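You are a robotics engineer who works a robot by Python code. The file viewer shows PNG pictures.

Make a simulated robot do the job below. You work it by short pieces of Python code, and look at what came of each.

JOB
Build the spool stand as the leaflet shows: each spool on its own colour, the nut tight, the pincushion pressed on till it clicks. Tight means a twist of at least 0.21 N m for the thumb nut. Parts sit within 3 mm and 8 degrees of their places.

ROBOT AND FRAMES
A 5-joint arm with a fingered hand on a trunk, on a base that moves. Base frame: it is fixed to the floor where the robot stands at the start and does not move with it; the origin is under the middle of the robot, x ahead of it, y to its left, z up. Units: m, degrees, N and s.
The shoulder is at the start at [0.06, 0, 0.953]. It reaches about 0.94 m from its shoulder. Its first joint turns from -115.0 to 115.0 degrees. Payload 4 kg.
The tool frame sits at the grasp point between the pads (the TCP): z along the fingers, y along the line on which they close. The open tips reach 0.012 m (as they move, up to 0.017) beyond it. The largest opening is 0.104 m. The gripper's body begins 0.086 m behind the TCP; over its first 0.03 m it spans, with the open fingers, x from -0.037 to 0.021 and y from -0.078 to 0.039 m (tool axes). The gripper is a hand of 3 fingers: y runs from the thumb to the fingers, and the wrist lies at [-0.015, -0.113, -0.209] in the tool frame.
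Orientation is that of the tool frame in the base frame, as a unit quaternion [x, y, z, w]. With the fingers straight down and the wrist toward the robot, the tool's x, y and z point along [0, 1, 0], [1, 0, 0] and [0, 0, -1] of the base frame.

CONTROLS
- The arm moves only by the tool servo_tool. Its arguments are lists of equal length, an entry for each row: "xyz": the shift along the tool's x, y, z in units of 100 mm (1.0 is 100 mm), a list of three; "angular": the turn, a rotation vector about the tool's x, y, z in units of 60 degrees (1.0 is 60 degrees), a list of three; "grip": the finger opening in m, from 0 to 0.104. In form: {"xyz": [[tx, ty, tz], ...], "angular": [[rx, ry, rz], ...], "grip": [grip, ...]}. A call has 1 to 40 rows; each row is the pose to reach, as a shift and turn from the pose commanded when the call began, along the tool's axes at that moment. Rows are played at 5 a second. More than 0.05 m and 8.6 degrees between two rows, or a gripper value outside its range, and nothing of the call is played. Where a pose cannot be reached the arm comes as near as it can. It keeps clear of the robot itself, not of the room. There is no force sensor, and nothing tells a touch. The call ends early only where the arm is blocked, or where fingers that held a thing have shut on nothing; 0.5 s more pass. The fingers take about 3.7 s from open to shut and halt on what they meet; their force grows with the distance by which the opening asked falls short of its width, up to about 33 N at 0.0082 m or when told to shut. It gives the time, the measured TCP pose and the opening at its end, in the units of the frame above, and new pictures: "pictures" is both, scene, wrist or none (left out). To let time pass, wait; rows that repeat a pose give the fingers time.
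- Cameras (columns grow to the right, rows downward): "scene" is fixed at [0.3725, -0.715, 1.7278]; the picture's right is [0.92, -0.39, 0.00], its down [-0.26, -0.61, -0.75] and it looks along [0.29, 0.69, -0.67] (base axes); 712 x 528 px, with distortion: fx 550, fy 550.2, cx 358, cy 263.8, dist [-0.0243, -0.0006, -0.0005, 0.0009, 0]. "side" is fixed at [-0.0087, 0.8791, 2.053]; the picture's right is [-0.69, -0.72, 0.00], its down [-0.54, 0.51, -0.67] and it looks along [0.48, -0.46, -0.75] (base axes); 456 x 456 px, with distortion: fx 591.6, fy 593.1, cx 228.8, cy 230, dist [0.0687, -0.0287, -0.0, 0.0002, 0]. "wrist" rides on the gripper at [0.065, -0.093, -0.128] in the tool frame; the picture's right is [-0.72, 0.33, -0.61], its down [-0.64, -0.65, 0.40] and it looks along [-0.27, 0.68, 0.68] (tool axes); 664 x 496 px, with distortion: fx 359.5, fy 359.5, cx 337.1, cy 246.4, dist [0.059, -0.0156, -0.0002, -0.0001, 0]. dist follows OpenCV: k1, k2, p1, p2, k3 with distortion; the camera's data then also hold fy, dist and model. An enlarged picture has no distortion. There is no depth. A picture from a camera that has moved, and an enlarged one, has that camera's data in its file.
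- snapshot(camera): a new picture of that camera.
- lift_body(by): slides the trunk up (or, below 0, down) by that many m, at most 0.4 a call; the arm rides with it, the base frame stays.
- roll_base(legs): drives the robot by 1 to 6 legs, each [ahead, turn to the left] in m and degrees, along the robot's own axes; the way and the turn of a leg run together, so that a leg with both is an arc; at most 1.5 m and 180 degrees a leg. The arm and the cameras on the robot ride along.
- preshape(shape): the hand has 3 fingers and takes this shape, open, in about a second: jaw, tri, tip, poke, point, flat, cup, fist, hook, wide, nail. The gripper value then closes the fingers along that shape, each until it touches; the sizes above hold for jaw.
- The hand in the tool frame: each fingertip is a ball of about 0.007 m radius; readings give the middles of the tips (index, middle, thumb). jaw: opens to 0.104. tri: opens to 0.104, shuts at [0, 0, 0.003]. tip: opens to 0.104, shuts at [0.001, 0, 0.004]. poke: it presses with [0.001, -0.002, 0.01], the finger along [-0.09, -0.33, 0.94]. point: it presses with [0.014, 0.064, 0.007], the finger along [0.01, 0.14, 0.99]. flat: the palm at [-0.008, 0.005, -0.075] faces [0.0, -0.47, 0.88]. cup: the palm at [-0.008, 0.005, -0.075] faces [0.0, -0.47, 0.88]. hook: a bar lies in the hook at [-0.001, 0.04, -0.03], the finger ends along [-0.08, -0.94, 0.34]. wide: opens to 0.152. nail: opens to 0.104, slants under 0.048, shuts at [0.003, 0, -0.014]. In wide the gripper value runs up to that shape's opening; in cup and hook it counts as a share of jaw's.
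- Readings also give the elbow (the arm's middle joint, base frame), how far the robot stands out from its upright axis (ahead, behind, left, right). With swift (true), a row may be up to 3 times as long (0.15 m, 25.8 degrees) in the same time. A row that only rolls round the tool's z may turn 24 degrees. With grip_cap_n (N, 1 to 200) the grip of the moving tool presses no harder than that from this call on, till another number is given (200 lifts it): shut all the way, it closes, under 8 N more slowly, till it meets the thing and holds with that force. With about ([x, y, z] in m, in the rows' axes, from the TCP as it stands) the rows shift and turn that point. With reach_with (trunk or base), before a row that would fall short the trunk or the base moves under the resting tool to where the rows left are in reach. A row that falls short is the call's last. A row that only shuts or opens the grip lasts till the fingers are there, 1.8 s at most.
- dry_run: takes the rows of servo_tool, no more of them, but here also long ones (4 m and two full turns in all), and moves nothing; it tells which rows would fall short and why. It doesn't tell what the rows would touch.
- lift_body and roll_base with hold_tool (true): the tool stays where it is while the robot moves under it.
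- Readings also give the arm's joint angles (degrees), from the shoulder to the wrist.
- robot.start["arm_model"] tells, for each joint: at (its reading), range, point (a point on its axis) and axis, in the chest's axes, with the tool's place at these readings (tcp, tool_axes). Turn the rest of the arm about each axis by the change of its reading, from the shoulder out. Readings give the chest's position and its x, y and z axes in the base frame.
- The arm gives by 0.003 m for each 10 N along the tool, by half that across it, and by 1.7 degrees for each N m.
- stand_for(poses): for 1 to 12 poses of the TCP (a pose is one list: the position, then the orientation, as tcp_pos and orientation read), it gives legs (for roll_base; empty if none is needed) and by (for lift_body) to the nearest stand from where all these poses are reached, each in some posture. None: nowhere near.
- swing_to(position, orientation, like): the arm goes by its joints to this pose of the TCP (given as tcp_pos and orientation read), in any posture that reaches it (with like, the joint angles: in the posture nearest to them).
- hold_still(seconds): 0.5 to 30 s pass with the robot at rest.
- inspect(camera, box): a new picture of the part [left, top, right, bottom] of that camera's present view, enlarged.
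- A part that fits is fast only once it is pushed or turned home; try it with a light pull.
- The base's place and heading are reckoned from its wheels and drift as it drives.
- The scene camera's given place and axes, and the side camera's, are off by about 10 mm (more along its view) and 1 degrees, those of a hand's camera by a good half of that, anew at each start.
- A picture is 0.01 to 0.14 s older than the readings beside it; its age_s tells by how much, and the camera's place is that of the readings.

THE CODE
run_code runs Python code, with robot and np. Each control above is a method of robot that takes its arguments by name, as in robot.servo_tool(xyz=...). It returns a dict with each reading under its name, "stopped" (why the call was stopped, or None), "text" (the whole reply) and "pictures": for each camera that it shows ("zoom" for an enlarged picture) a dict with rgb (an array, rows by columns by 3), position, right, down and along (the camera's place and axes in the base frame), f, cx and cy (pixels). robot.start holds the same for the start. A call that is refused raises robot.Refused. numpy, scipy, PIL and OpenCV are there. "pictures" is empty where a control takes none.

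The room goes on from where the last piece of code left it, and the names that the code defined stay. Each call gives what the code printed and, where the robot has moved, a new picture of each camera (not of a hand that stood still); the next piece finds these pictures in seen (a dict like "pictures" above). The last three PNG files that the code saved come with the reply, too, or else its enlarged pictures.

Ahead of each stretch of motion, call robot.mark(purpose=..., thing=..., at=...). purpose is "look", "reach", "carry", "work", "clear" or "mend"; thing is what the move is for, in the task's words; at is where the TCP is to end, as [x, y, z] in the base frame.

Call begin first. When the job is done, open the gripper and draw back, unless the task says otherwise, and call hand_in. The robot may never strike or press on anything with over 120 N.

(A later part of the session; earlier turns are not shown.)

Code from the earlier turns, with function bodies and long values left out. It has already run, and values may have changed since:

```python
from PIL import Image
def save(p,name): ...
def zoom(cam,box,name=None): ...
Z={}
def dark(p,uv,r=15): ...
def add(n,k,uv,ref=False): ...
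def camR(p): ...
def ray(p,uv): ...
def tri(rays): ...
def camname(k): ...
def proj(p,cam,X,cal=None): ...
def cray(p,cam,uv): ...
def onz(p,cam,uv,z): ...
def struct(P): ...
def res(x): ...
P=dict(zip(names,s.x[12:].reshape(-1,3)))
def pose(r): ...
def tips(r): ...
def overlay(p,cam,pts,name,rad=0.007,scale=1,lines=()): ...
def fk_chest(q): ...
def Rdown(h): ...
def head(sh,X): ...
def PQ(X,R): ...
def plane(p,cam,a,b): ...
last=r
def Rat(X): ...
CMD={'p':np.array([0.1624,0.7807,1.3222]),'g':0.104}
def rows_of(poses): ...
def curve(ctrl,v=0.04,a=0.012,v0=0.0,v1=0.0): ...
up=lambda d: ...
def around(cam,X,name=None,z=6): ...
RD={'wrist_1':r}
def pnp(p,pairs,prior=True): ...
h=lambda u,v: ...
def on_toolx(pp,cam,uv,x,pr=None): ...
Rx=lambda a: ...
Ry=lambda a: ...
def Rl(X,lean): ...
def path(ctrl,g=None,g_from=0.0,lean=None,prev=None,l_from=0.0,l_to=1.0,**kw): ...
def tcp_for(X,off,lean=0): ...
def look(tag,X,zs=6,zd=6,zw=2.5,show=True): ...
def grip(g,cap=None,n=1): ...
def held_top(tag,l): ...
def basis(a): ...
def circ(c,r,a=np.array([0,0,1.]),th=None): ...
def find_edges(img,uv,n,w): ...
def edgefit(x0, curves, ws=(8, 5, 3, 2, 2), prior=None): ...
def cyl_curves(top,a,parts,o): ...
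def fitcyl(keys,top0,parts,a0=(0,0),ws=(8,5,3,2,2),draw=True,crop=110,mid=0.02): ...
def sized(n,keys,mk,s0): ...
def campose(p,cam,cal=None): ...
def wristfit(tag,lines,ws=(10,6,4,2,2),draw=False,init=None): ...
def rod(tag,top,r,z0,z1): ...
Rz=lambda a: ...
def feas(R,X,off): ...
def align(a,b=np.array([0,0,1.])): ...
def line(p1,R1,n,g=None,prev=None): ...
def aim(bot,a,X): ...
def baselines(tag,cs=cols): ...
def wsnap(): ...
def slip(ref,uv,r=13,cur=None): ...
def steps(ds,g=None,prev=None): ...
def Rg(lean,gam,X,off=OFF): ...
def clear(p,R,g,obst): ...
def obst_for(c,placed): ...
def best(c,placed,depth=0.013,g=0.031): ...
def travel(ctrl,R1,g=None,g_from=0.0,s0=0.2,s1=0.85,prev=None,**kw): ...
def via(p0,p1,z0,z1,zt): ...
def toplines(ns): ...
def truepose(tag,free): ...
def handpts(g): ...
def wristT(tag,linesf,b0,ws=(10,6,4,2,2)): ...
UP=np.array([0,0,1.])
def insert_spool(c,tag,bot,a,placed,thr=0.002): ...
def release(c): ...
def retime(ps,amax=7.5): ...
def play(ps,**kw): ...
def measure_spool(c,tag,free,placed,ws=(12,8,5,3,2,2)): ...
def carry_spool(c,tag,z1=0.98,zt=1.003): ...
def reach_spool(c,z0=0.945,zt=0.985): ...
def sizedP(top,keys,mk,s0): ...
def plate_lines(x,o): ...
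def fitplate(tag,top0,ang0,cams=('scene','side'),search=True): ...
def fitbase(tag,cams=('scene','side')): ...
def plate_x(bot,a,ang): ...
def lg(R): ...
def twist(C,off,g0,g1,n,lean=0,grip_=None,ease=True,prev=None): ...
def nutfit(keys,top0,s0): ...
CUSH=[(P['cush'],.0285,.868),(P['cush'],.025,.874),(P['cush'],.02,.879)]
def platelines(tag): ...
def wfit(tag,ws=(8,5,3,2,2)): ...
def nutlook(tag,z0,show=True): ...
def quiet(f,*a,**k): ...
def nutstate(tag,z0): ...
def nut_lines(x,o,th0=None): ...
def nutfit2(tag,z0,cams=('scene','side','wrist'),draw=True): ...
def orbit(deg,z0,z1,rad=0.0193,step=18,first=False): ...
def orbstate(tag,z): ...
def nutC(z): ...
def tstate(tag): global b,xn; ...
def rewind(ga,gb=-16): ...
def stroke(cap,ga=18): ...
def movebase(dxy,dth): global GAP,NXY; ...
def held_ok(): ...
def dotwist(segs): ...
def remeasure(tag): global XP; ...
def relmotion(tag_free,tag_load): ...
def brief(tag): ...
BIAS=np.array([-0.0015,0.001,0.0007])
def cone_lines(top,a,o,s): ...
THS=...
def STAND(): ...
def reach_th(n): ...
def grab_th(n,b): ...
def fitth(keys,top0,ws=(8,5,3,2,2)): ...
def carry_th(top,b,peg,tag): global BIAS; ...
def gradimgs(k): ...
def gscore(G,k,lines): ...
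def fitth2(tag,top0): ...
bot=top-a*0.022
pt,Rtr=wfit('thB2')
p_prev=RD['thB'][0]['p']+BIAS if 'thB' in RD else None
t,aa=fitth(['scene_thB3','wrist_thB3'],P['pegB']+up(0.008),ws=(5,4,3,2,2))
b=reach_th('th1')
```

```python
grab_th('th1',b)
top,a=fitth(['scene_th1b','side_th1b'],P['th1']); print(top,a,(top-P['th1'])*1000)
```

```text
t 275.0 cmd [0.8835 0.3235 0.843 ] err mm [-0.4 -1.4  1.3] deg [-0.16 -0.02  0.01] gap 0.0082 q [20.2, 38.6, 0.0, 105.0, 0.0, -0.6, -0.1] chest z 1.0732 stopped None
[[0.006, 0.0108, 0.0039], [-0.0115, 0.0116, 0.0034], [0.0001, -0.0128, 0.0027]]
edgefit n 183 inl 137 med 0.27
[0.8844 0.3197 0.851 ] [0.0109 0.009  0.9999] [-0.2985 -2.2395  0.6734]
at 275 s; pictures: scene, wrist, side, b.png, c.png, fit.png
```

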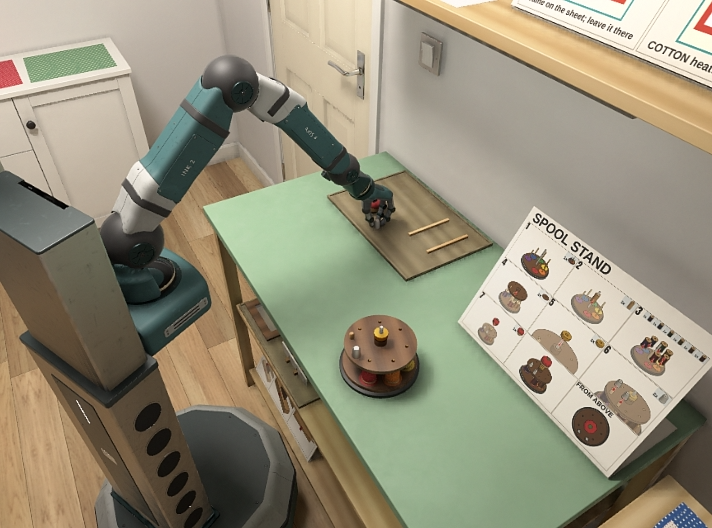

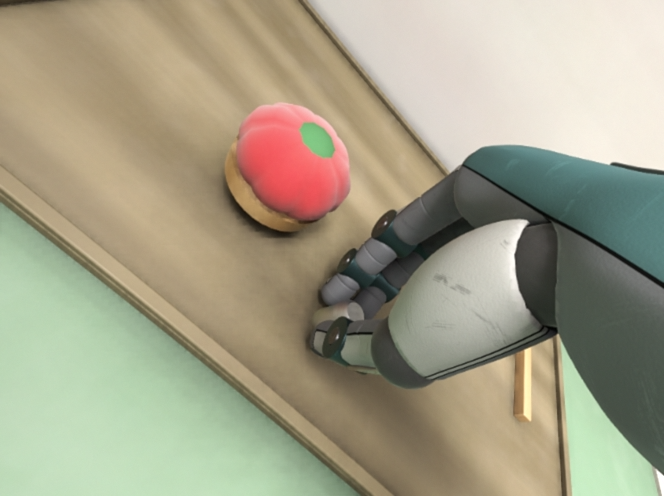

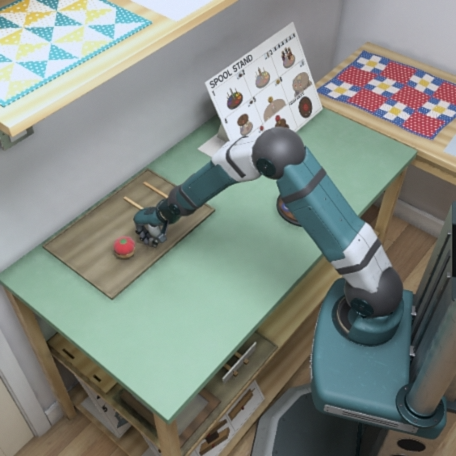

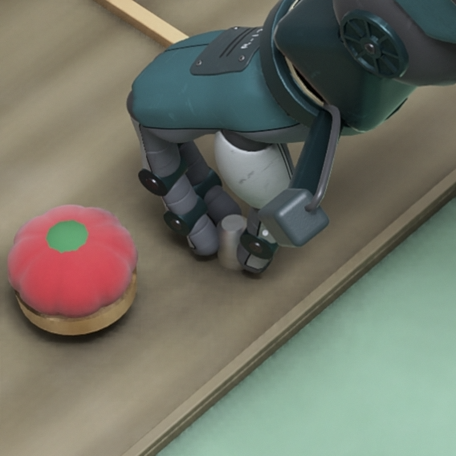

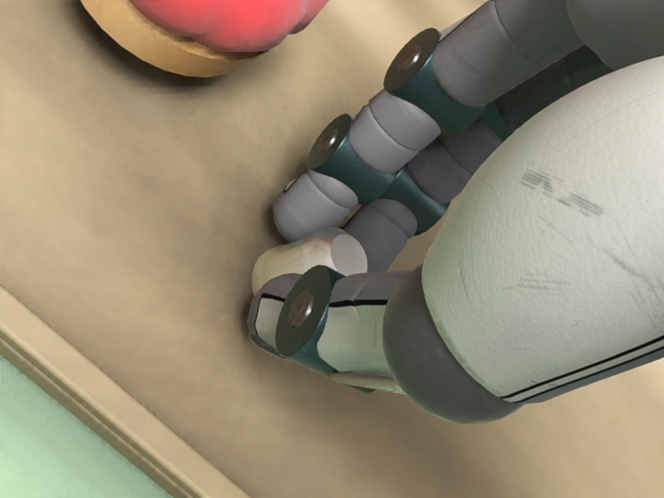

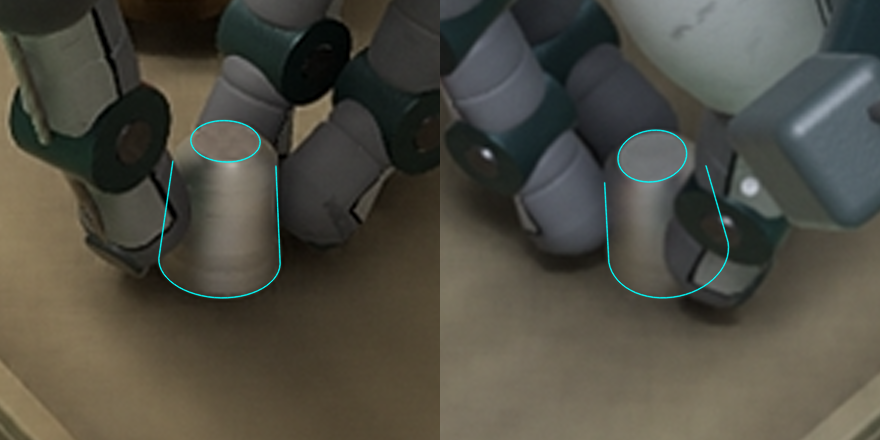

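```python
b2=np.array([-0.0003,-0.001,0.0])
off=CMD['R'].T@(top-CMD['p']-b2); t,Rt=feas(CMD['R'],P['pegA']+up(0.022+0.007)-BIAS,off)
robot.mark(purpose='carry',thing='thimble',at=(t-up(0.021)).tolist())
ctrl=via(CMD['p'],t,0.88,t[2]+0.008,0.968); ctrl[2]=ctrl[2]+[-0.03,0.01,0]
ps=travel(ctrl,Rt,v=0.036,a=0.008); cl=min(clear(p+BIAS,R,0.012,STAND()) for p,R,g in ps); print(cl, clear(t+BIAS-up(0.021),Rt,0.012,STAND()),clear(t+BIAS-up(0.021),Rt,0.021,STAND()), STAND()); assert cl>0.008
r=play(ps); print(r['fingertips'])
look('thA',P['pegA']+up(0.01),zw=1.6); pt,Rtr=wfit('thA')
top,a=fitth2('thA',pt+Rtr@off); bot=top-a*0.022
print('bot-peg',((bot-P['pegA'])*1000).round(1),'tilt',np.degrees(a[:2]).round(1), (top-pt-Rtr@off)*1000); BIAS=pt-CMD['p']
```

```text
0.016437469874497103 0.002950794493099102 0.002950794493099102 [(array([ 0.6994, -0.0927,  0.9399]), 0.004, 0.94), (array([ 0.6994, -0.0927,  0.9399]), 0.014, 0.9242), (array([ 0.6994, -0.0927,  0.9399]), 0.072, 0.8963), (array([ 0.6745, -0.0473,  0.8427]), 0.0025, 0.8995), (array([ 0.7195, -0.0451,  0.8427]), 0.0025, 0.8995), (array([ 0.7494, -0.0789,  0.8427]), 0.0025, 0.8995), (array([ 0.7415, -0.1233,  0.8427]), 0.0025, 0.8995), (array([ 0.7019, -0.1449,  0.8427]), 0.0025, 0.8995), (array([ 0.6604, -0.1273,  0.8427]), 0.0025, 0.8995)]
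t 279.5 cmd [ 0.6553 -0.0614  0.9322] err mm [ 2.8  0.6 -0.9] deg [ 0.05  0.15 -0.28] gap 0.0084 q [69.0, 5.9, 0.0, 138.3, 0.0, -1.2, 0.1] chest z 1.0732 stopped None
[[0.006, 0.0108, 0.0039], [-0.0115, 0.0116, 0.0034], [0.0001, -0.0128, 0.0027]]
edgefit n 342 inl 296 med 0.24
wrist shift mm [ 1.4 -0.6 -0.3] deg [ 0.19 -0.05 -0.09]
true-cmd [-0.7  2.3 -1.2]
[3221, 3221, 3220, 3219, 3219, 3218, 3218, 3217, 3215, 2617, 2616, 2616, 2061, 2056]
bot-peg [ 1.6 -0.8  6.8] tilt [0.7 0.9] [-0.0187  0.0922  0.0139]
at 280 s; pictures: scene, wrist, side, b.png, c.png, fit.png
```

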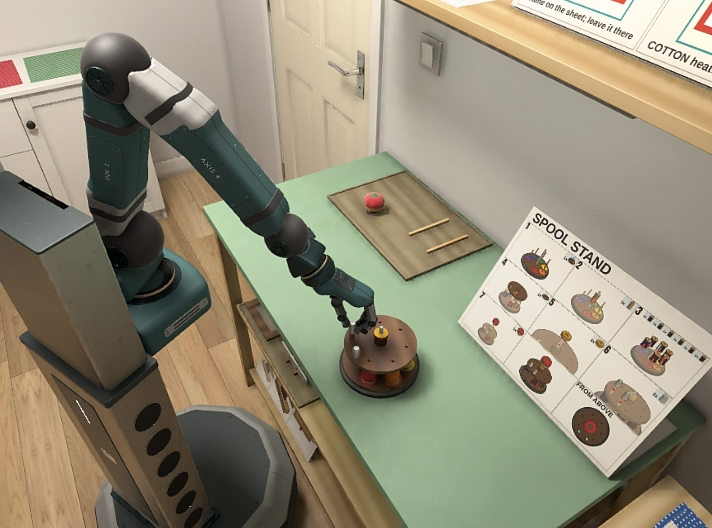

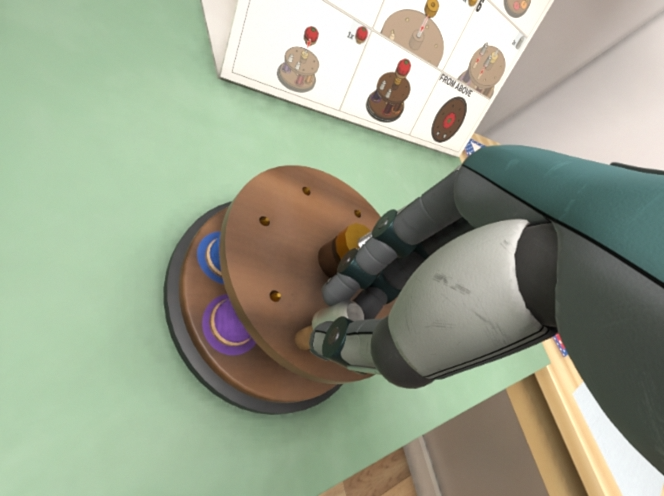

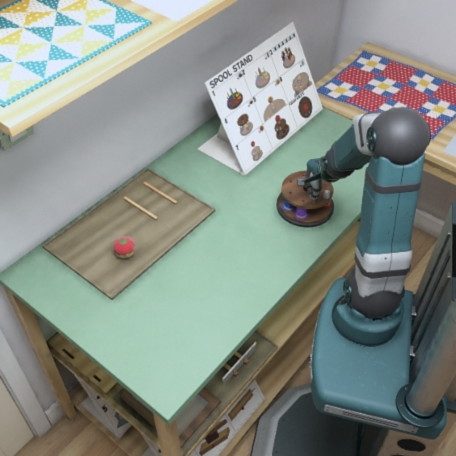

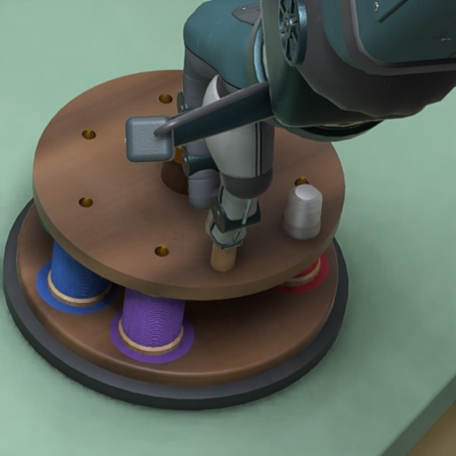

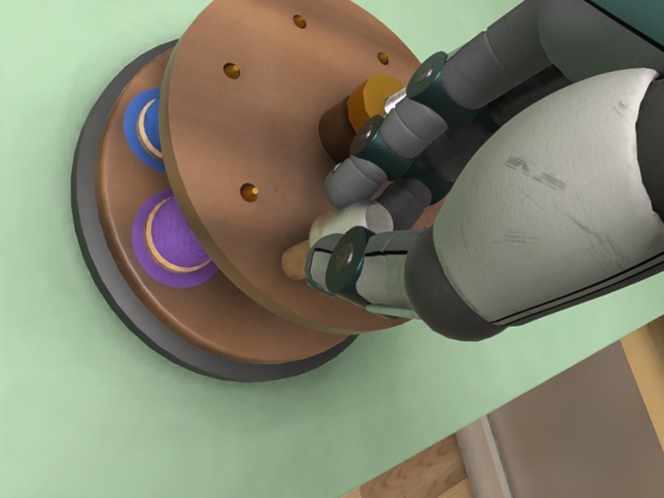

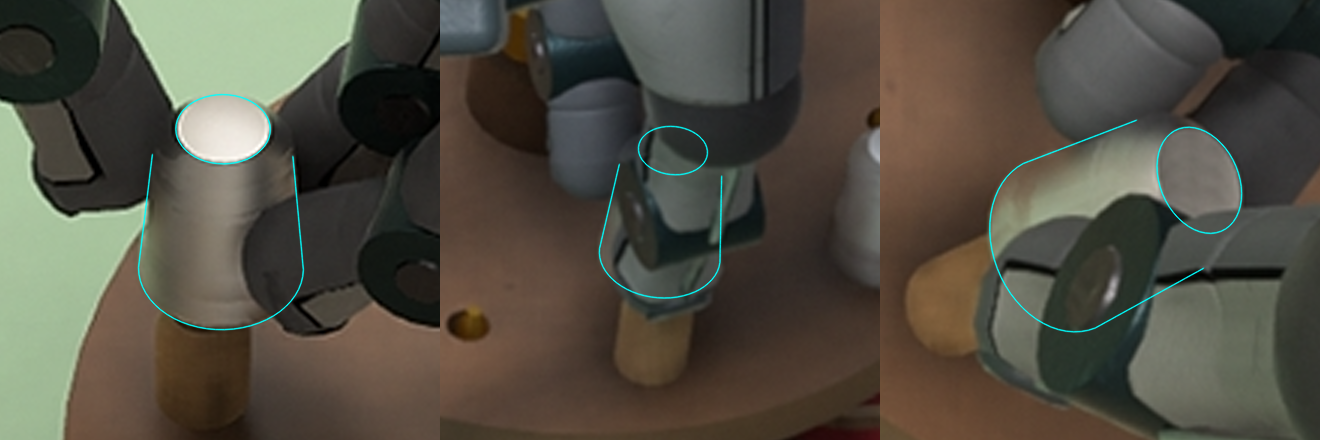

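```python
p1,R1=aim(bot,a,P['pegA']+up(0.002))
print(p1-CMD['p'])
r=play(steps([up(-0.005),up(-0.010),up(-0.014),up(-0.0165)],prev=line(p1,R1,3)))
print(r['fingertips'])
look('thA2',P['pegA'],zw=1.6); pt,Rtr=wfit('thA2')
t,aa=fitth(['scene_thA2','wrist_thA2'],pt+Rtr@off,ws=(5,4,3,2,2)); print(t,aa,(t-aa*0.022-P['pegA'])*1000)
print([clear(pt,Rtr,g,STAND()[:2]) for g in (0.009,0.015,0.021,0.023)])
```

```text
[-0.0018  0.0005 -0.0047]
t 281.3 cmd [ 0.6535 -0.0609  0.9109] err mm [ 3.  -1.1  0.3] deg [-0.15  0.25  0.05] gap 0.0089 q [69.4, 9.0, 0.0, 139.6, 0.0, -5.7, 2.2] chest z 1.0733 stopped None
[[0.0062, 0.0095, 0.0033], [-0.0115, 0.0116, 0.0034], [0.0001, -0.0128, 0.0027]]
edgefit n 313 inl 268 med 0.24
wrist shift mm [-0.1 -0.6  0.8] deg [0.05 0.19 0.3 ]
true-cmd [-0.8  1.4 -0.1]
edgefit n 191 inl 145 med 0.27
[ 0.6509 -0.0632  0.9187] [-0.0128 -0.0721  0.9973] [ -0.1869  -0.2535 -13.5519]
[np.float64(0.006925810078192152), np.float64(0.005087783854600084), np.float64(0.003299297906093719), np.float64(0.0027180099298565567)]
at 281 s; pictures: scene, wrist, side, b.png, c.png, fit.png
```

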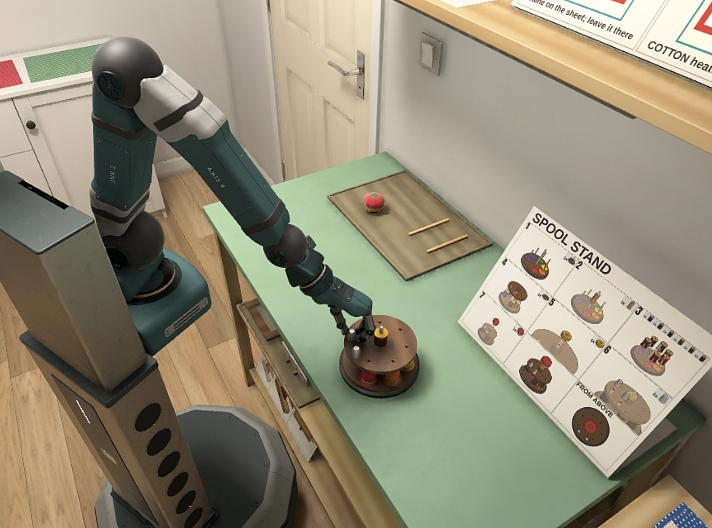

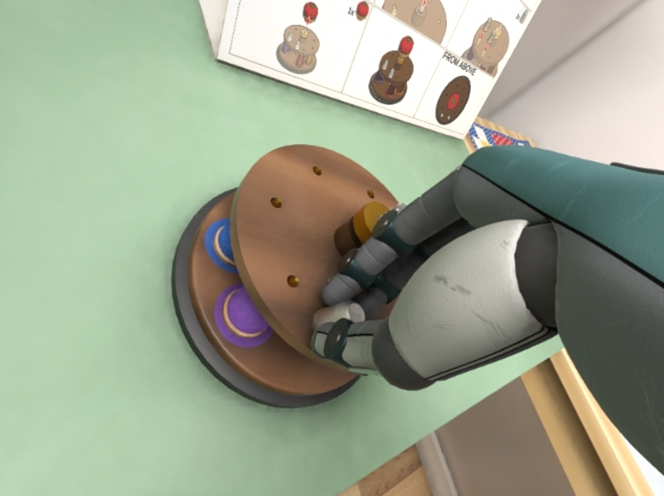

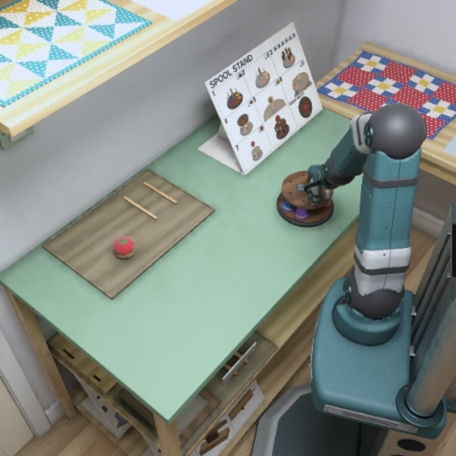

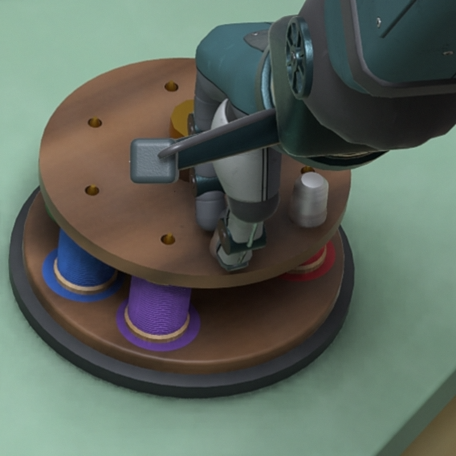

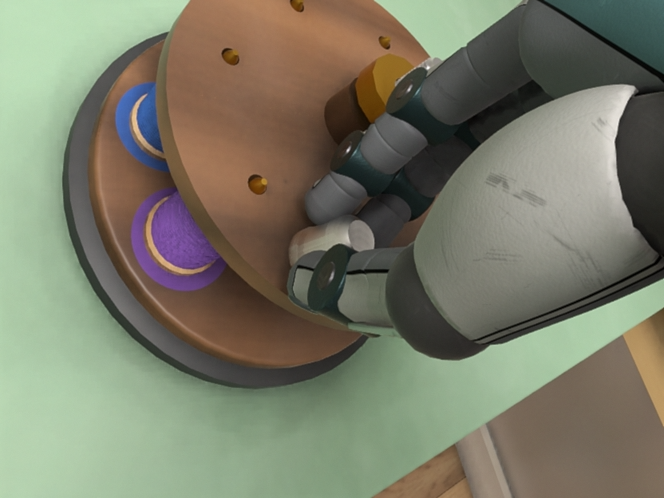

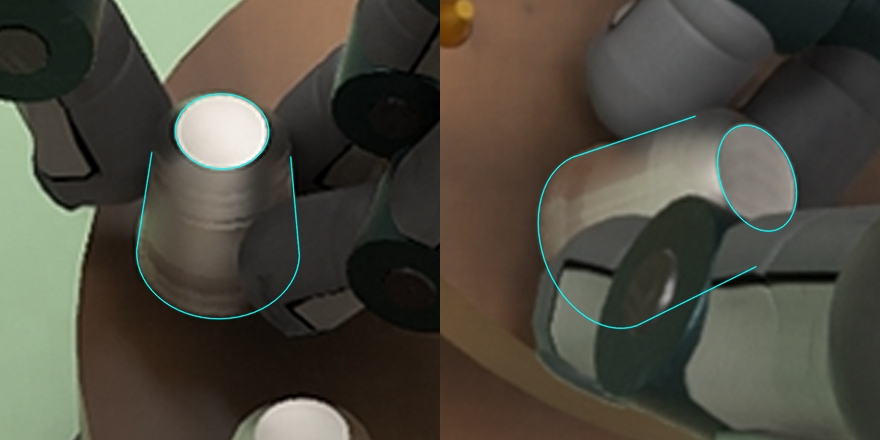

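```python
robot.mark(purpose='clear',thing='thimble',at=(CMD['p']+up(0.05)).tolist())
grip(0.021)
look('thA3',P['pegA'],zw=1.6,show=False); pt,Rtr=wfit('thA3')
t,aa=fitth(['scene_thA3','wrist_thA3'],P['pegA']+up(0.008),ws=(5,4,3,2,2)); print(t,aa,(t-aa*0.022-P['pegA'])*1000)
BIAS=pt-CMD['p']
z=zoom('scene',[455,290,575,380],'a.png'); z=zoom('scene',[500,345,660,465],'b.png')
```

```text
t 282.4 cmd [ 0.6535 -0.0609  0.9109] err mm [ 3.  -1.5  0.3] deg [-0.1   0.15  0.05] gap 0.0202 q [69.4, 9.0, 0.0, 139.6, 0.0, -5.8, 2.2] chest z 1.0732 stopped None
[[0.0055, 0.0172, 0.0047], [-0.011, 0.0183, 0.0043], [-0.001, -0.0199, 0.0024]]
edgefit n 289 inl 254 med 0.24
wrist shift mm [-0.2 -1.   0.8] deg [0.05 0.19 0.23]
true-cmd [-0.8  1.  -0.1]
edgefit n 199 inl 160 med 0.26
[ 0.6511 -0.0621  0.9183] [-0.0031 -0.0031  1.    ] [ -0.1402  -0.6889 -13.9306]
at 282 s; pictures: scene, wrist, side, fit.png, a.png, b.png
```

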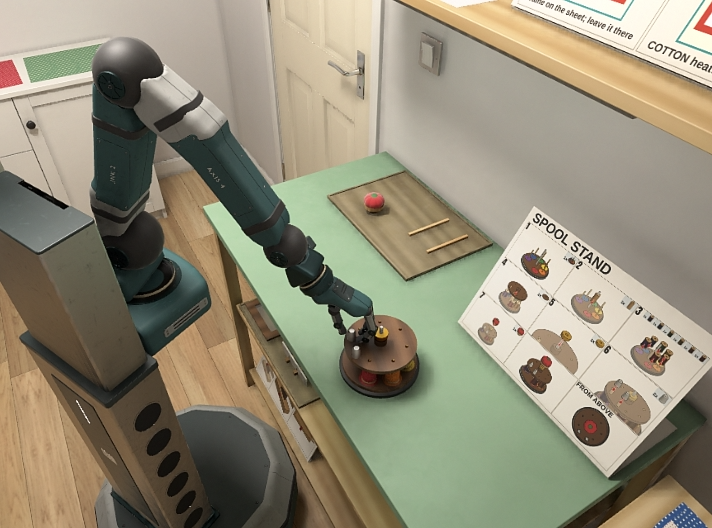

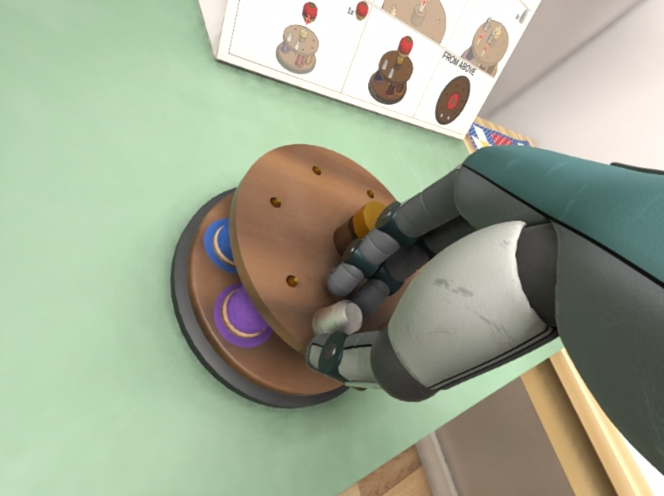

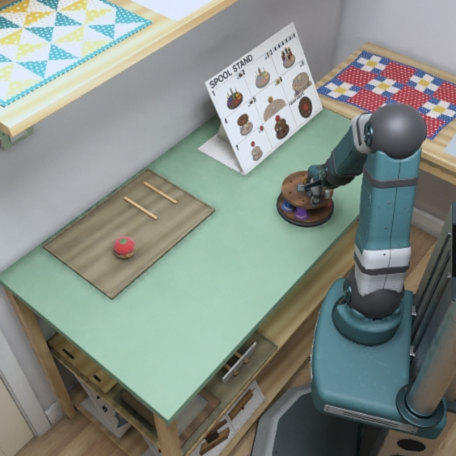

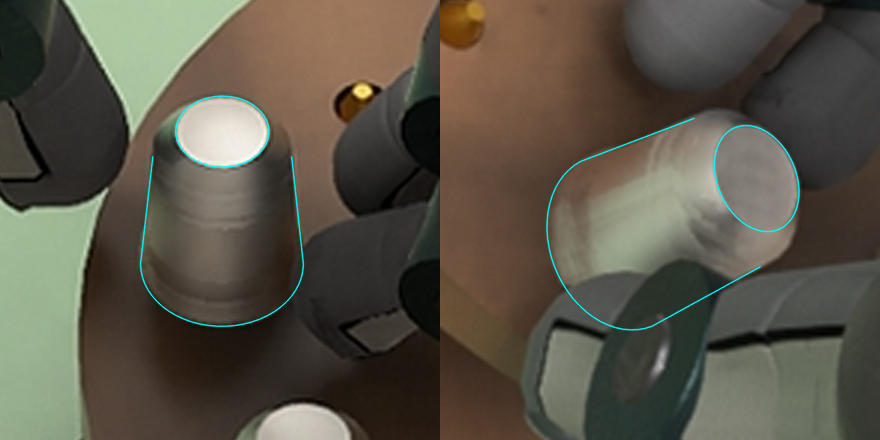

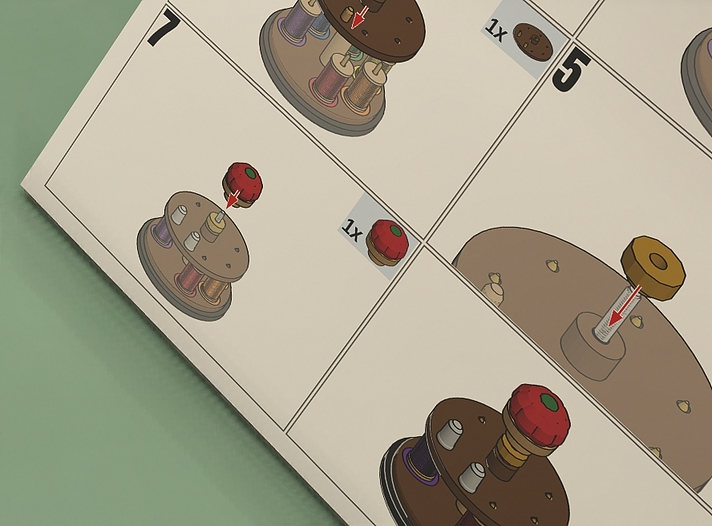

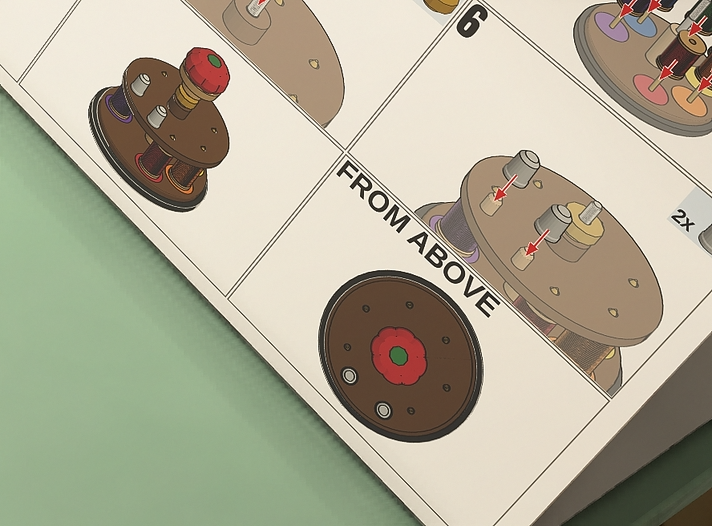

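```python
z=zoom('scene',[476,330,595,418],None)
im=Image.fromarray(z['rgb']).crop((230,130,480,400)).resize((1000,1080),Image.LANCZOS); im.save('a.png')
z2=around('scene',P['cush']-up(0.025),None,z=6); z3=around('side',P['cush']-up(0.025),None,z=6)
Z['scene_cu0']=z2; Z['side_cu0']=z3
A=Image.fromarray(z2['rgb']).crop((256,164,456,364)).resize((700,700),Image.LANCZOS); B=Image.fromarray(z3['rgb']).crop((128,128,328,328)).resize((700,700),Image.LANCZOS)
Image.fromarray(np.hstack([np.array(A),np.array(B)])).save('b.png')
print(THS)
```

```text
(np.float64(0.005073726102428899), np.float64(0.007563604134636848), 0.004, np.float64(0.008975720236191803), np.float64(0.021972908766954017))
at 282 s; pictures: a.png, b.png
```

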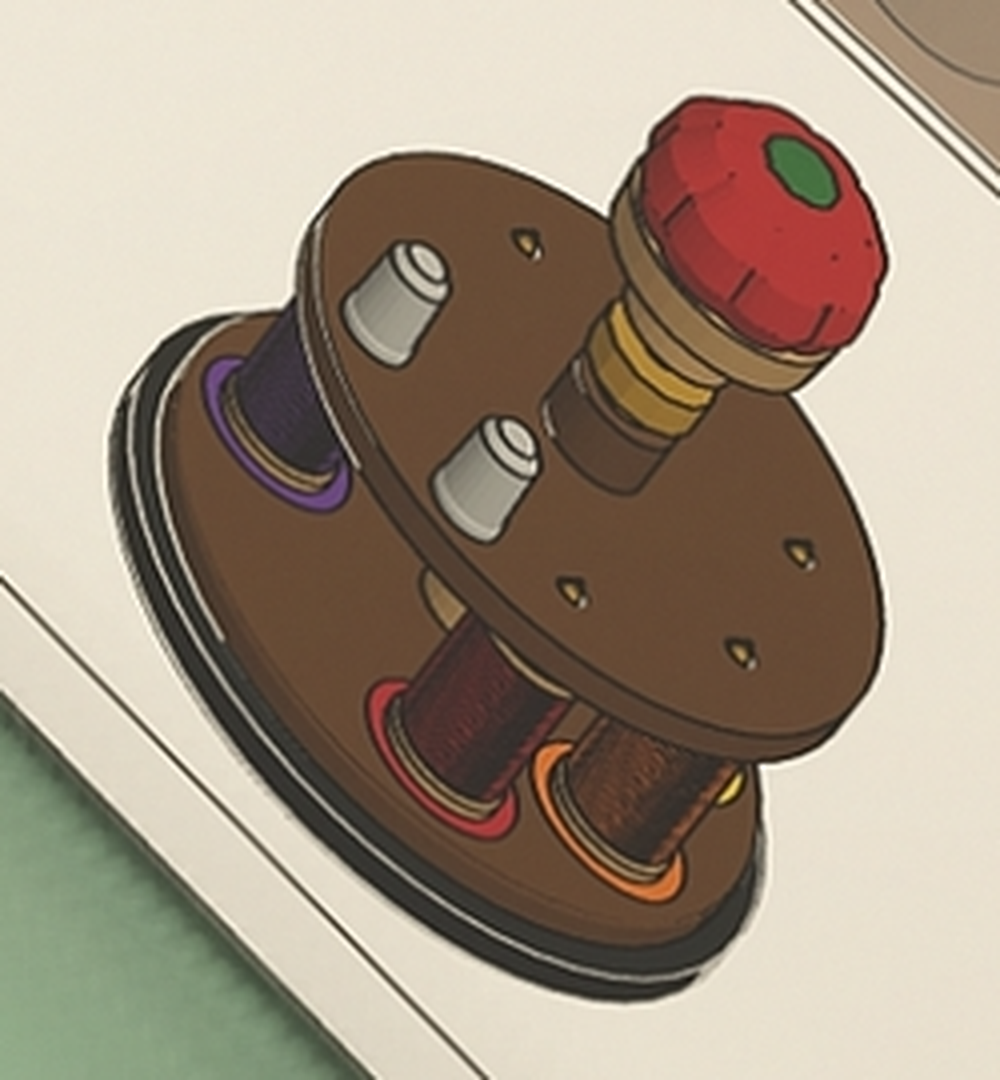

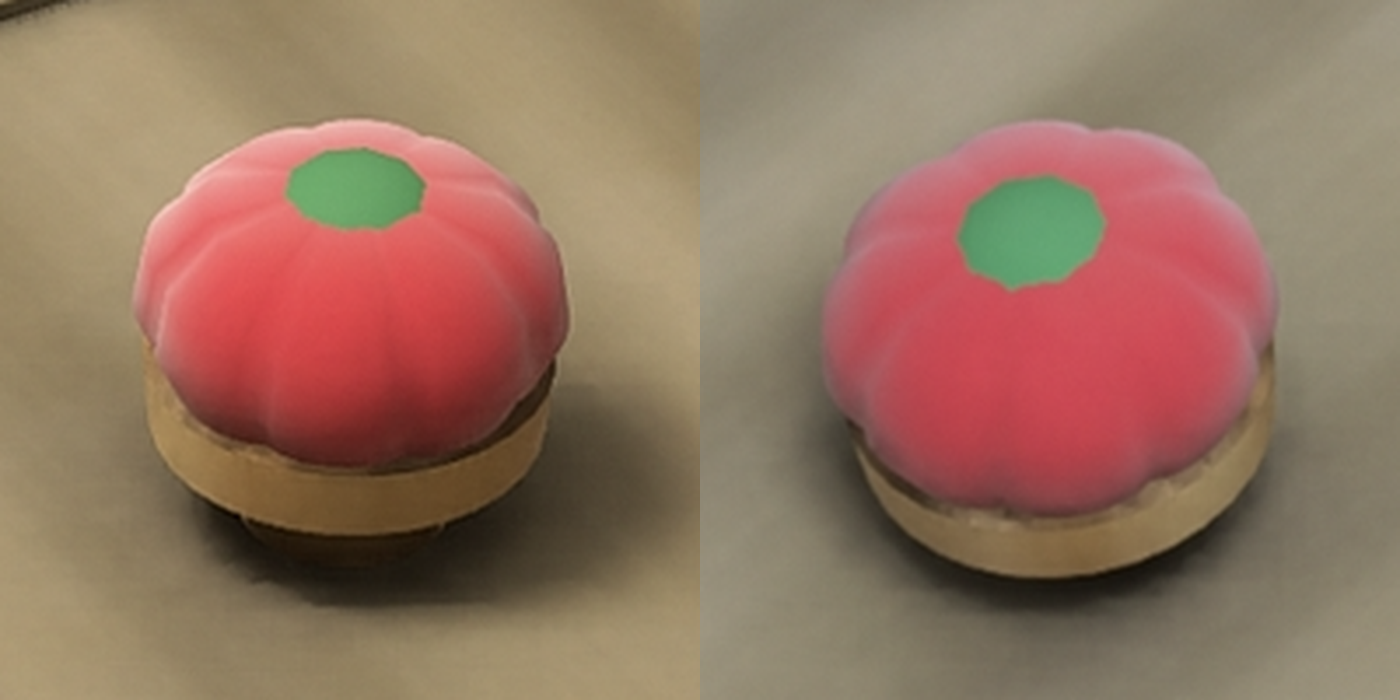

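```python
CP=[('full',0.0089,0),('front',0.026,0.8784-0.8425),('side',0.026,0.029,0.0355)]
tc,ac=fitcyl(['scene_cu0','side_cu0'],P['cush'],CP,ws=(4,3,2,2)); print(tc,ac)
OFFC=np.array([-0.0013,0,0.003]); ZG=0.8543
TB=np.array([0.,-0.0003,0.0])
t,Rt=Rg(0,0,np.r_[P['cush'][:2],ZG]-TB,OFFC)
robot.mark(purpose='reach',thing='pincushion',at=t.tolist())
ps=travel(via(CMD['p'],t,0.958,0.90,0.985),Rt,g=0.072,g_from=0.25,s0=0.28,s1=0.8,a=0.008)
TH=[(P['pegA'],.009,.9185),(P['pegB'],.009,.9185)]
c1=[clear(p+BIAS,R,g,[(P['post'],.004,.94)]) for p,R,g in ps]; c2=[clear(p+TB,R,g,CUSH) for p,R,g in ps]; c3=[clear(p+BIAS,R,g,TH) for p,R,g in ps]
print(np.c_[[p for p,_,_ in ps],[g for _,_,g in ps],c1,c2,c3])
assert min(c1)>0.002 and min(c2)>0.005 and min(c3)>0.0
play(ps); look('cua',P['cush']-up(0.02),zw=1.8)
b=wristT('cua',lambda o:cyl_curves(P['cush'],UP,CP,o),TB,ws=(14,10,6,4,2))
print('cushion in tool',CMD['R'].T@(np.r_[P['cush'][:2],ZG]-CMD['p']-b),last['fingertips'])
overlay(Z['wrist_cua'],'wrist',[],'c.png',scale=1.5,lines=cyl_curves(P['cush'],UP,CP,campose(Z['wrist_cua'],'wrist')[0]));
```

```text
edgefit n 232 inl 180 med 0.27
[0.9073 0.3894 0.8783] [0.0073 0.0072 0.9999]
[[ 0.6535 -0.0609  0.9152  0.021   0.0082  0.4802  0.0034]
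 [ 0.6535 -0.0609  0.9272  0.021   0.0124  0.4814  0.0047]
 [ 0.6535 -0.0609  0.947   0.021   0.0204  0.4841  0.0197]
 [ 0.6581 -0.0527  0.9706  0.021   0.0374  0.4787  0.0414]
 [ 0.6746 -0.0232  0.9802  0.021   0.0541  0.4465  0.0572]
 [ 0.6938  0.011   0.9839  0.021   0.084   0.408   0.0841]
 [ 0.7131  0.0453  0.985   0.072   0.119   0.3675  0.1253]
 [ 0.7323  0.0797  0.985   0.072   0.1605  0.3268  0.1554]
 [ 0.7516  0.114   0.985   0.072   0.2027  0.287   0.1873]
 [ 0.7709  0.1484  0.985   0.072   0.2406  0.2485  0.2205]
 [ 0.7901  0.1827  0.985   0.072   0.2732  0.2116  0.2547]
 [ 0.8094  0.2171  0.985   0.072   0.3068  0.1766  0.2897]
 [ 0.8287  0.2514  0.985   0.072   0.3413  0.1453  0.3253]
 [ 0.8479  0.2858  0.9849  0.072   0.3763  0.1187  0.3615]
 [ 0.8671  0.3201  0.9823  0.072   0.4114  0.0988  0.3975]
 [ 0.8859  0.3535  0.9737  0.072   0.4455  0.0849  0.432 ]
 [ 0.9019  0.382   0.9525  0.072   0.474   0.0652  0.46  ]
 [ 0.9069  0.3909  0.9199  0.072   0.4827  0.0373  0.4673]
 [ 0.9069  0.3909  0.8926  0.072   0.4821  0.0173  0.4668]
 [ 0.9069  0.3909  0.8731  0.072   0.4821  0.0083  0.4664]
 [ 0.9069  0.3909  0.8613  0.072   0.4821  0.0082  0.4663]
 [ 0.9069  0.3909  0.8573  0.072   0.4821  0.0082  0.4663]]
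t 287.1 cmd [0.9069 0.3909 0.8573] err mm [ 0.6 -1.2  0. ] deg [-0.07 -0.09  0.04] gap 0.0722 q [14.7, 42.0, 0.0, 94.9, 0.0, 6.1, -0.1] chest z 1.0732 stopped None
edgefit n 96 inl 74 med 0.27
true-cmd [-0.  -0.6 -0.3]
cushion in tool [-0.001   0.0001  0.0027] [[0.0058, 0.0419, 0.0037], [-0.0126, 0.0426, 0.0043], [-0.0002, -0.0438, 0.0032]]
at 287 s; pictures: scene, wrist, side, a.png, b.png, c.png
```

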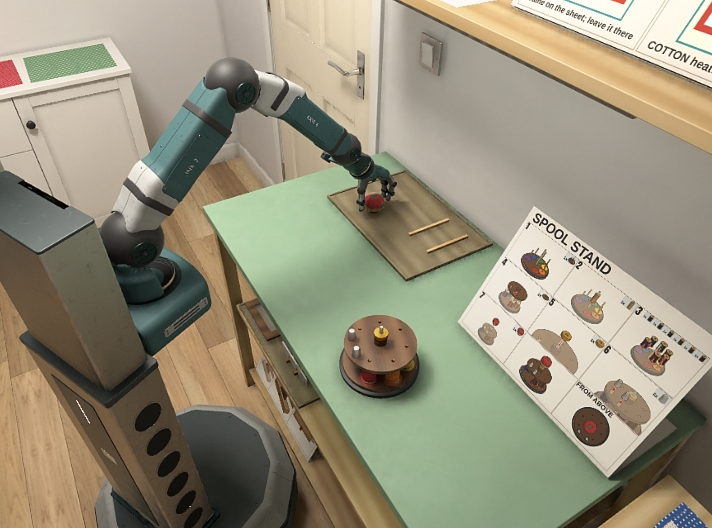

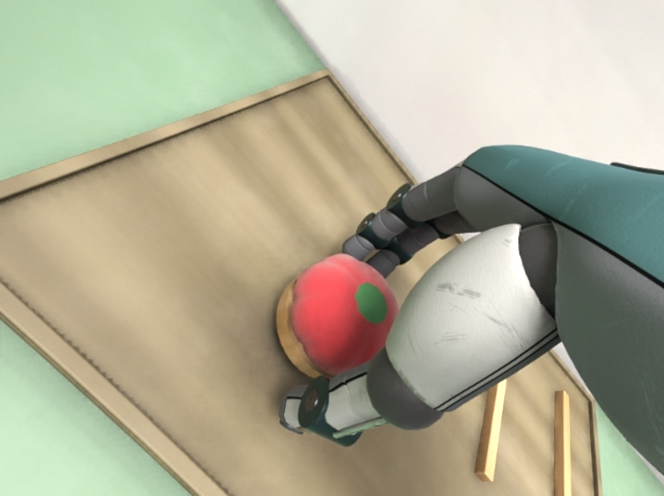

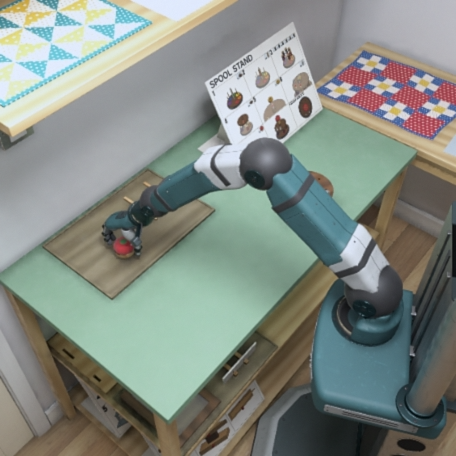

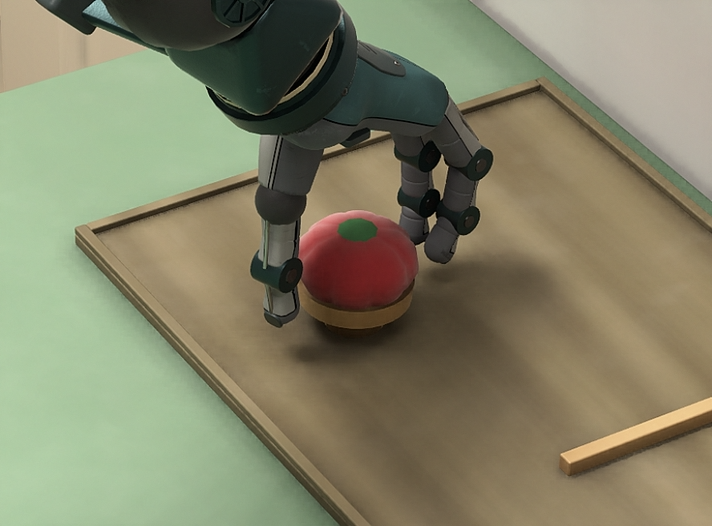

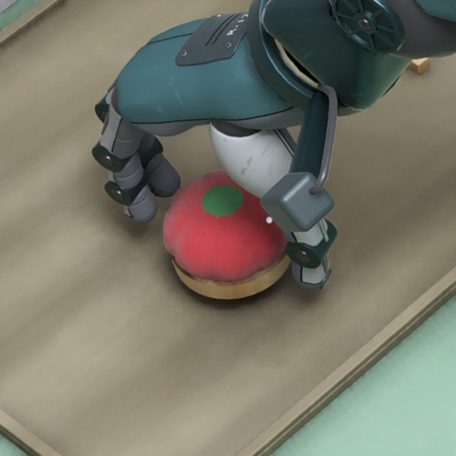

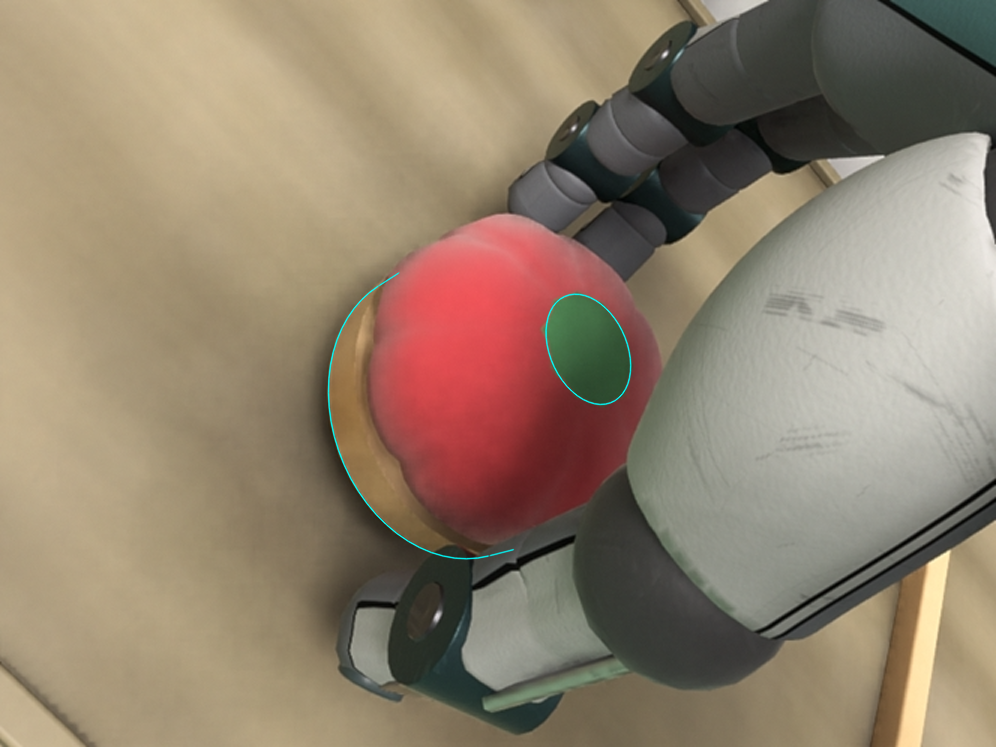

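```python
grip(0.03,cap=20,n=3)
look('cub',P['cush']-up(0.02),zw=1.8)
tc,ac=fitcyl(['scene_cub','side_cub'],P['cush'],CP,ws=(8,5,3,2,2)); print(tc,np.degrees(ac[:2]),(tc-P['cush'])*1000)
```

```text
t 288.5 cmd [0.9069 0.3909 0.8573] err mm [ 0.7 -1.2  0.1] deg [-0.07 -0.09  0.04] gap 0.0449 q [14.7, 42.0, 0.0, 94.9, 0.0, 6.1, -0.1] chest z 1.0732 stopped None
[[0.0068, 0.0298, 0.0032], [-0.0128, 0.0285, 0.0041], [0.0001, -0.0314, 0.0031]]
edgefit n 192 inl 163 med 0.3
[0.9073 0.3891 0.8794] [-0.1093 -1.1322] [ 0.0178 -0.3378  0.9525]
at 289 s; pictures: scene, wrist, side, b.png, c.png, fit.png
```

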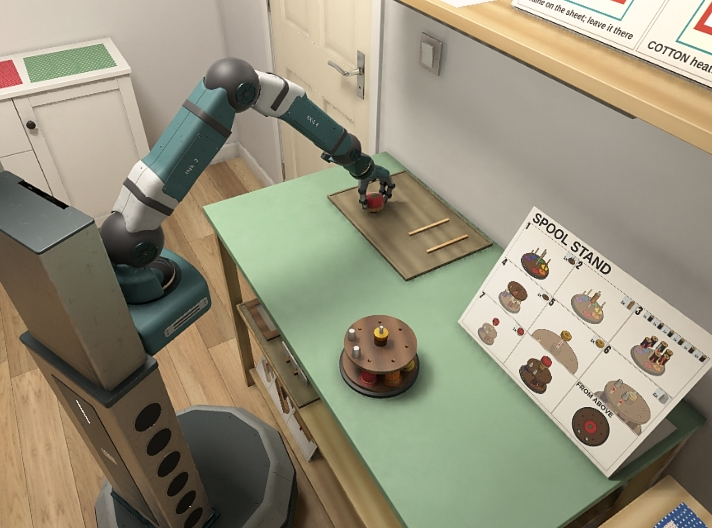

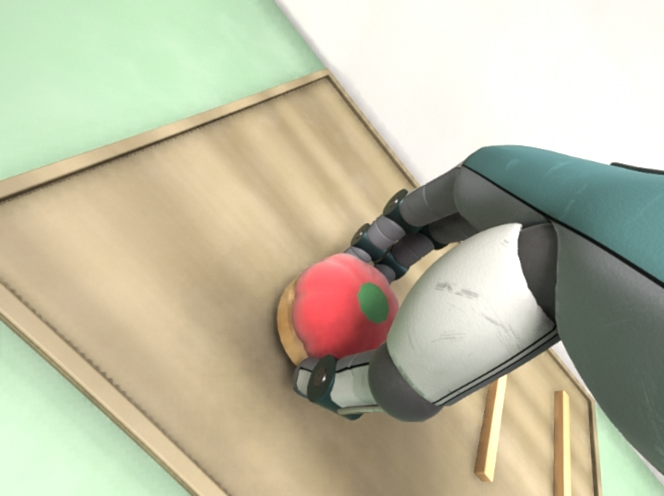

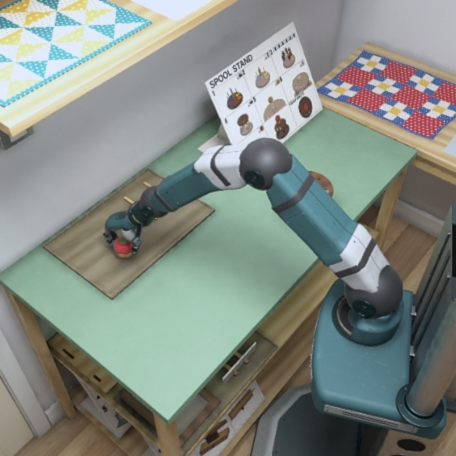

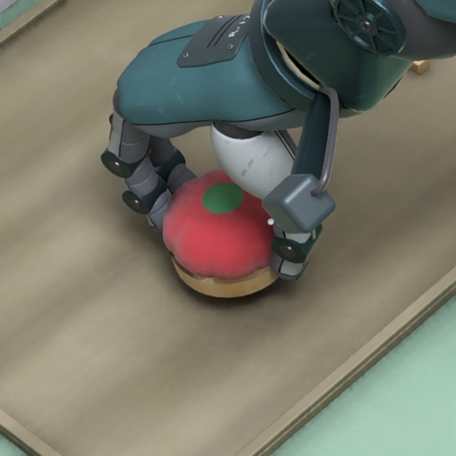

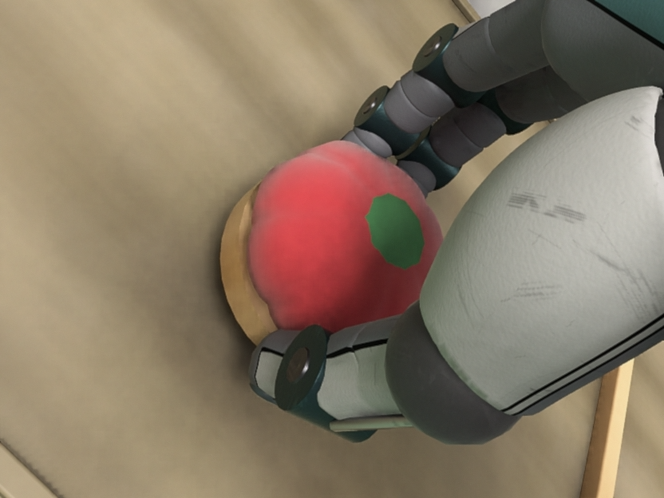

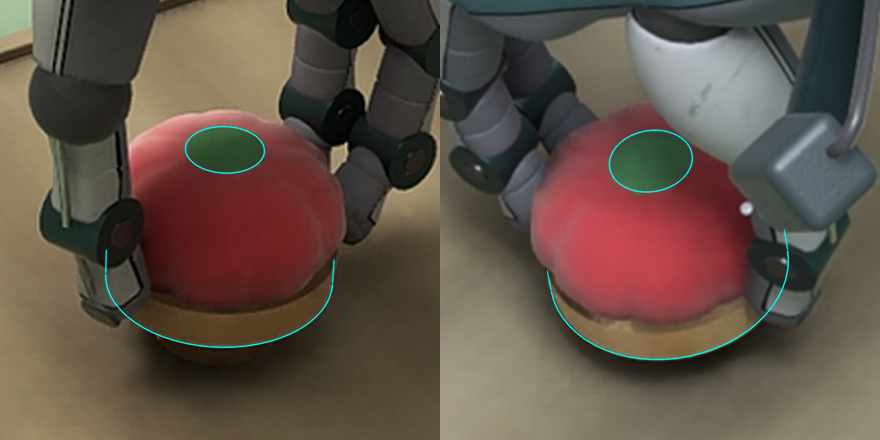

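```python
BIAS=np.array([-0.0015,0.0023,-0.001])
botc=tc-ac*0.050
offb=CMD['R'].T@(botc-CMD['p']-b); offt=CMD['R'].T@(tc-CMD['p']-b); aT=CMD['R'].T@ac
t,Rt=feas(CMD['R'],P['post']+up(0.007)-BIAS,offb)
robot.mark(purpose='carry',thing='pincushion',at=(t-up(0.012)).tolist())
ctrl=via(CMD['p'],t,0.90,t[2]+0.006,0.998)
ps=travel(ctrl,Rt,v=0.036,a=0.008); cl=min(clear(p+BIAS,R,0.046,STAND()+TH) for p,R,g in ps); print(cl); assert cl>0.008
print(np.array([p+BIAS+R@offb-P['post'] for p,R,g in ps]))
r=play(ps); print(r['fingertips'])
look('cuc',P['post']+up(0.015),zw=1.6); pt,Rtr=wfit('cuc')
CP2=CP+[('front',0.013,0.050)]
tc,ac=fitcyl([c+'_cuc' for c in('scene','side','wrist')],pt+Rtr@offt,CP,a0=(Rtr@aT)[:2],ws=(8,5,3,2,2),crop=140,mid=0.03); botc=tc-ac*0.05
print('tilt',np.degrees(ac[:2]),'bot-post',(botc-P['post'])*1000,'pred',(pt+Rtr@offb-P['post'])*1000)
```

```text
0.03412640445906898
[[ 0.2065  0.4857 -0.1073]
 [ 0.2065  0.4857 -0.0958]
 [ 0.2065  0.4857 -0.0766]
 [ 0.2065  0.4857 -0.0498]
 [ 0.2048  0.4815 -0.0166]
 [ 0.1957  0.4602  0.0091]
 [ 0.183   0.4303  0.0221]
 [ 0.1694  0.3983  0.0278]
 [ 0.1557  0.366   0.0294]
 [ 0.142   0.3336  0.0294]
 [ 0.1282  0.3013  0.0294]
 [ 0.1144  0.2689  0.0294]
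 [ 0.1007  0.2365  0.0294]
 [ 0.0869  0.2042  0.0294]
 [ 0.0731  0.1718  0.0294]
 [ 0.0594  0.1394  0.0294]
 [ 0.0456  0.1071  0.0294]
 [ 0.0318  0.0747  0.029 ]
 [ 0.0186  0.0436  0.0278]
 [ 0.0081  0.019   0.0257]
 [ 0.0008  0.0019  0.0216]
 [ 0.      0.      0.0109]
 [ 0.      0.      0.007 ]]
t 293.4 cmd [ 0.7008 -0.0944  0.9756] err mm [ 3.  -0.7  1.7] deg [0.2  0.1  0.11] gap 0.0452 q [69.1, 8.0, 0.0, 125.5, 0.0, 9.8, 0.2] chest z 1.0732 stopped None
[[0.0068, 0.0298, 0.0032], [-0.0112, 0.029, 0.0039], [0.0001, -0.0314, 0.0031]]
edgefit n 330 inl 276 med 0.24
wrist shift mm [ 0.6 -1.6  2.4] deg [-0.2  -0.06  0.12]
true-cmd [-1.4  0.9  1.1]
edgefit n 277 inl 191 med 0.29
tilt [-0.2316 -1.3754] bot-post [-0.299  -0.738   9.3422] pred [ 0.0276 -1.3505  9.1095]
at 293 s; pictures: scene, wrist, side, b.png, c.png, fit.png
```

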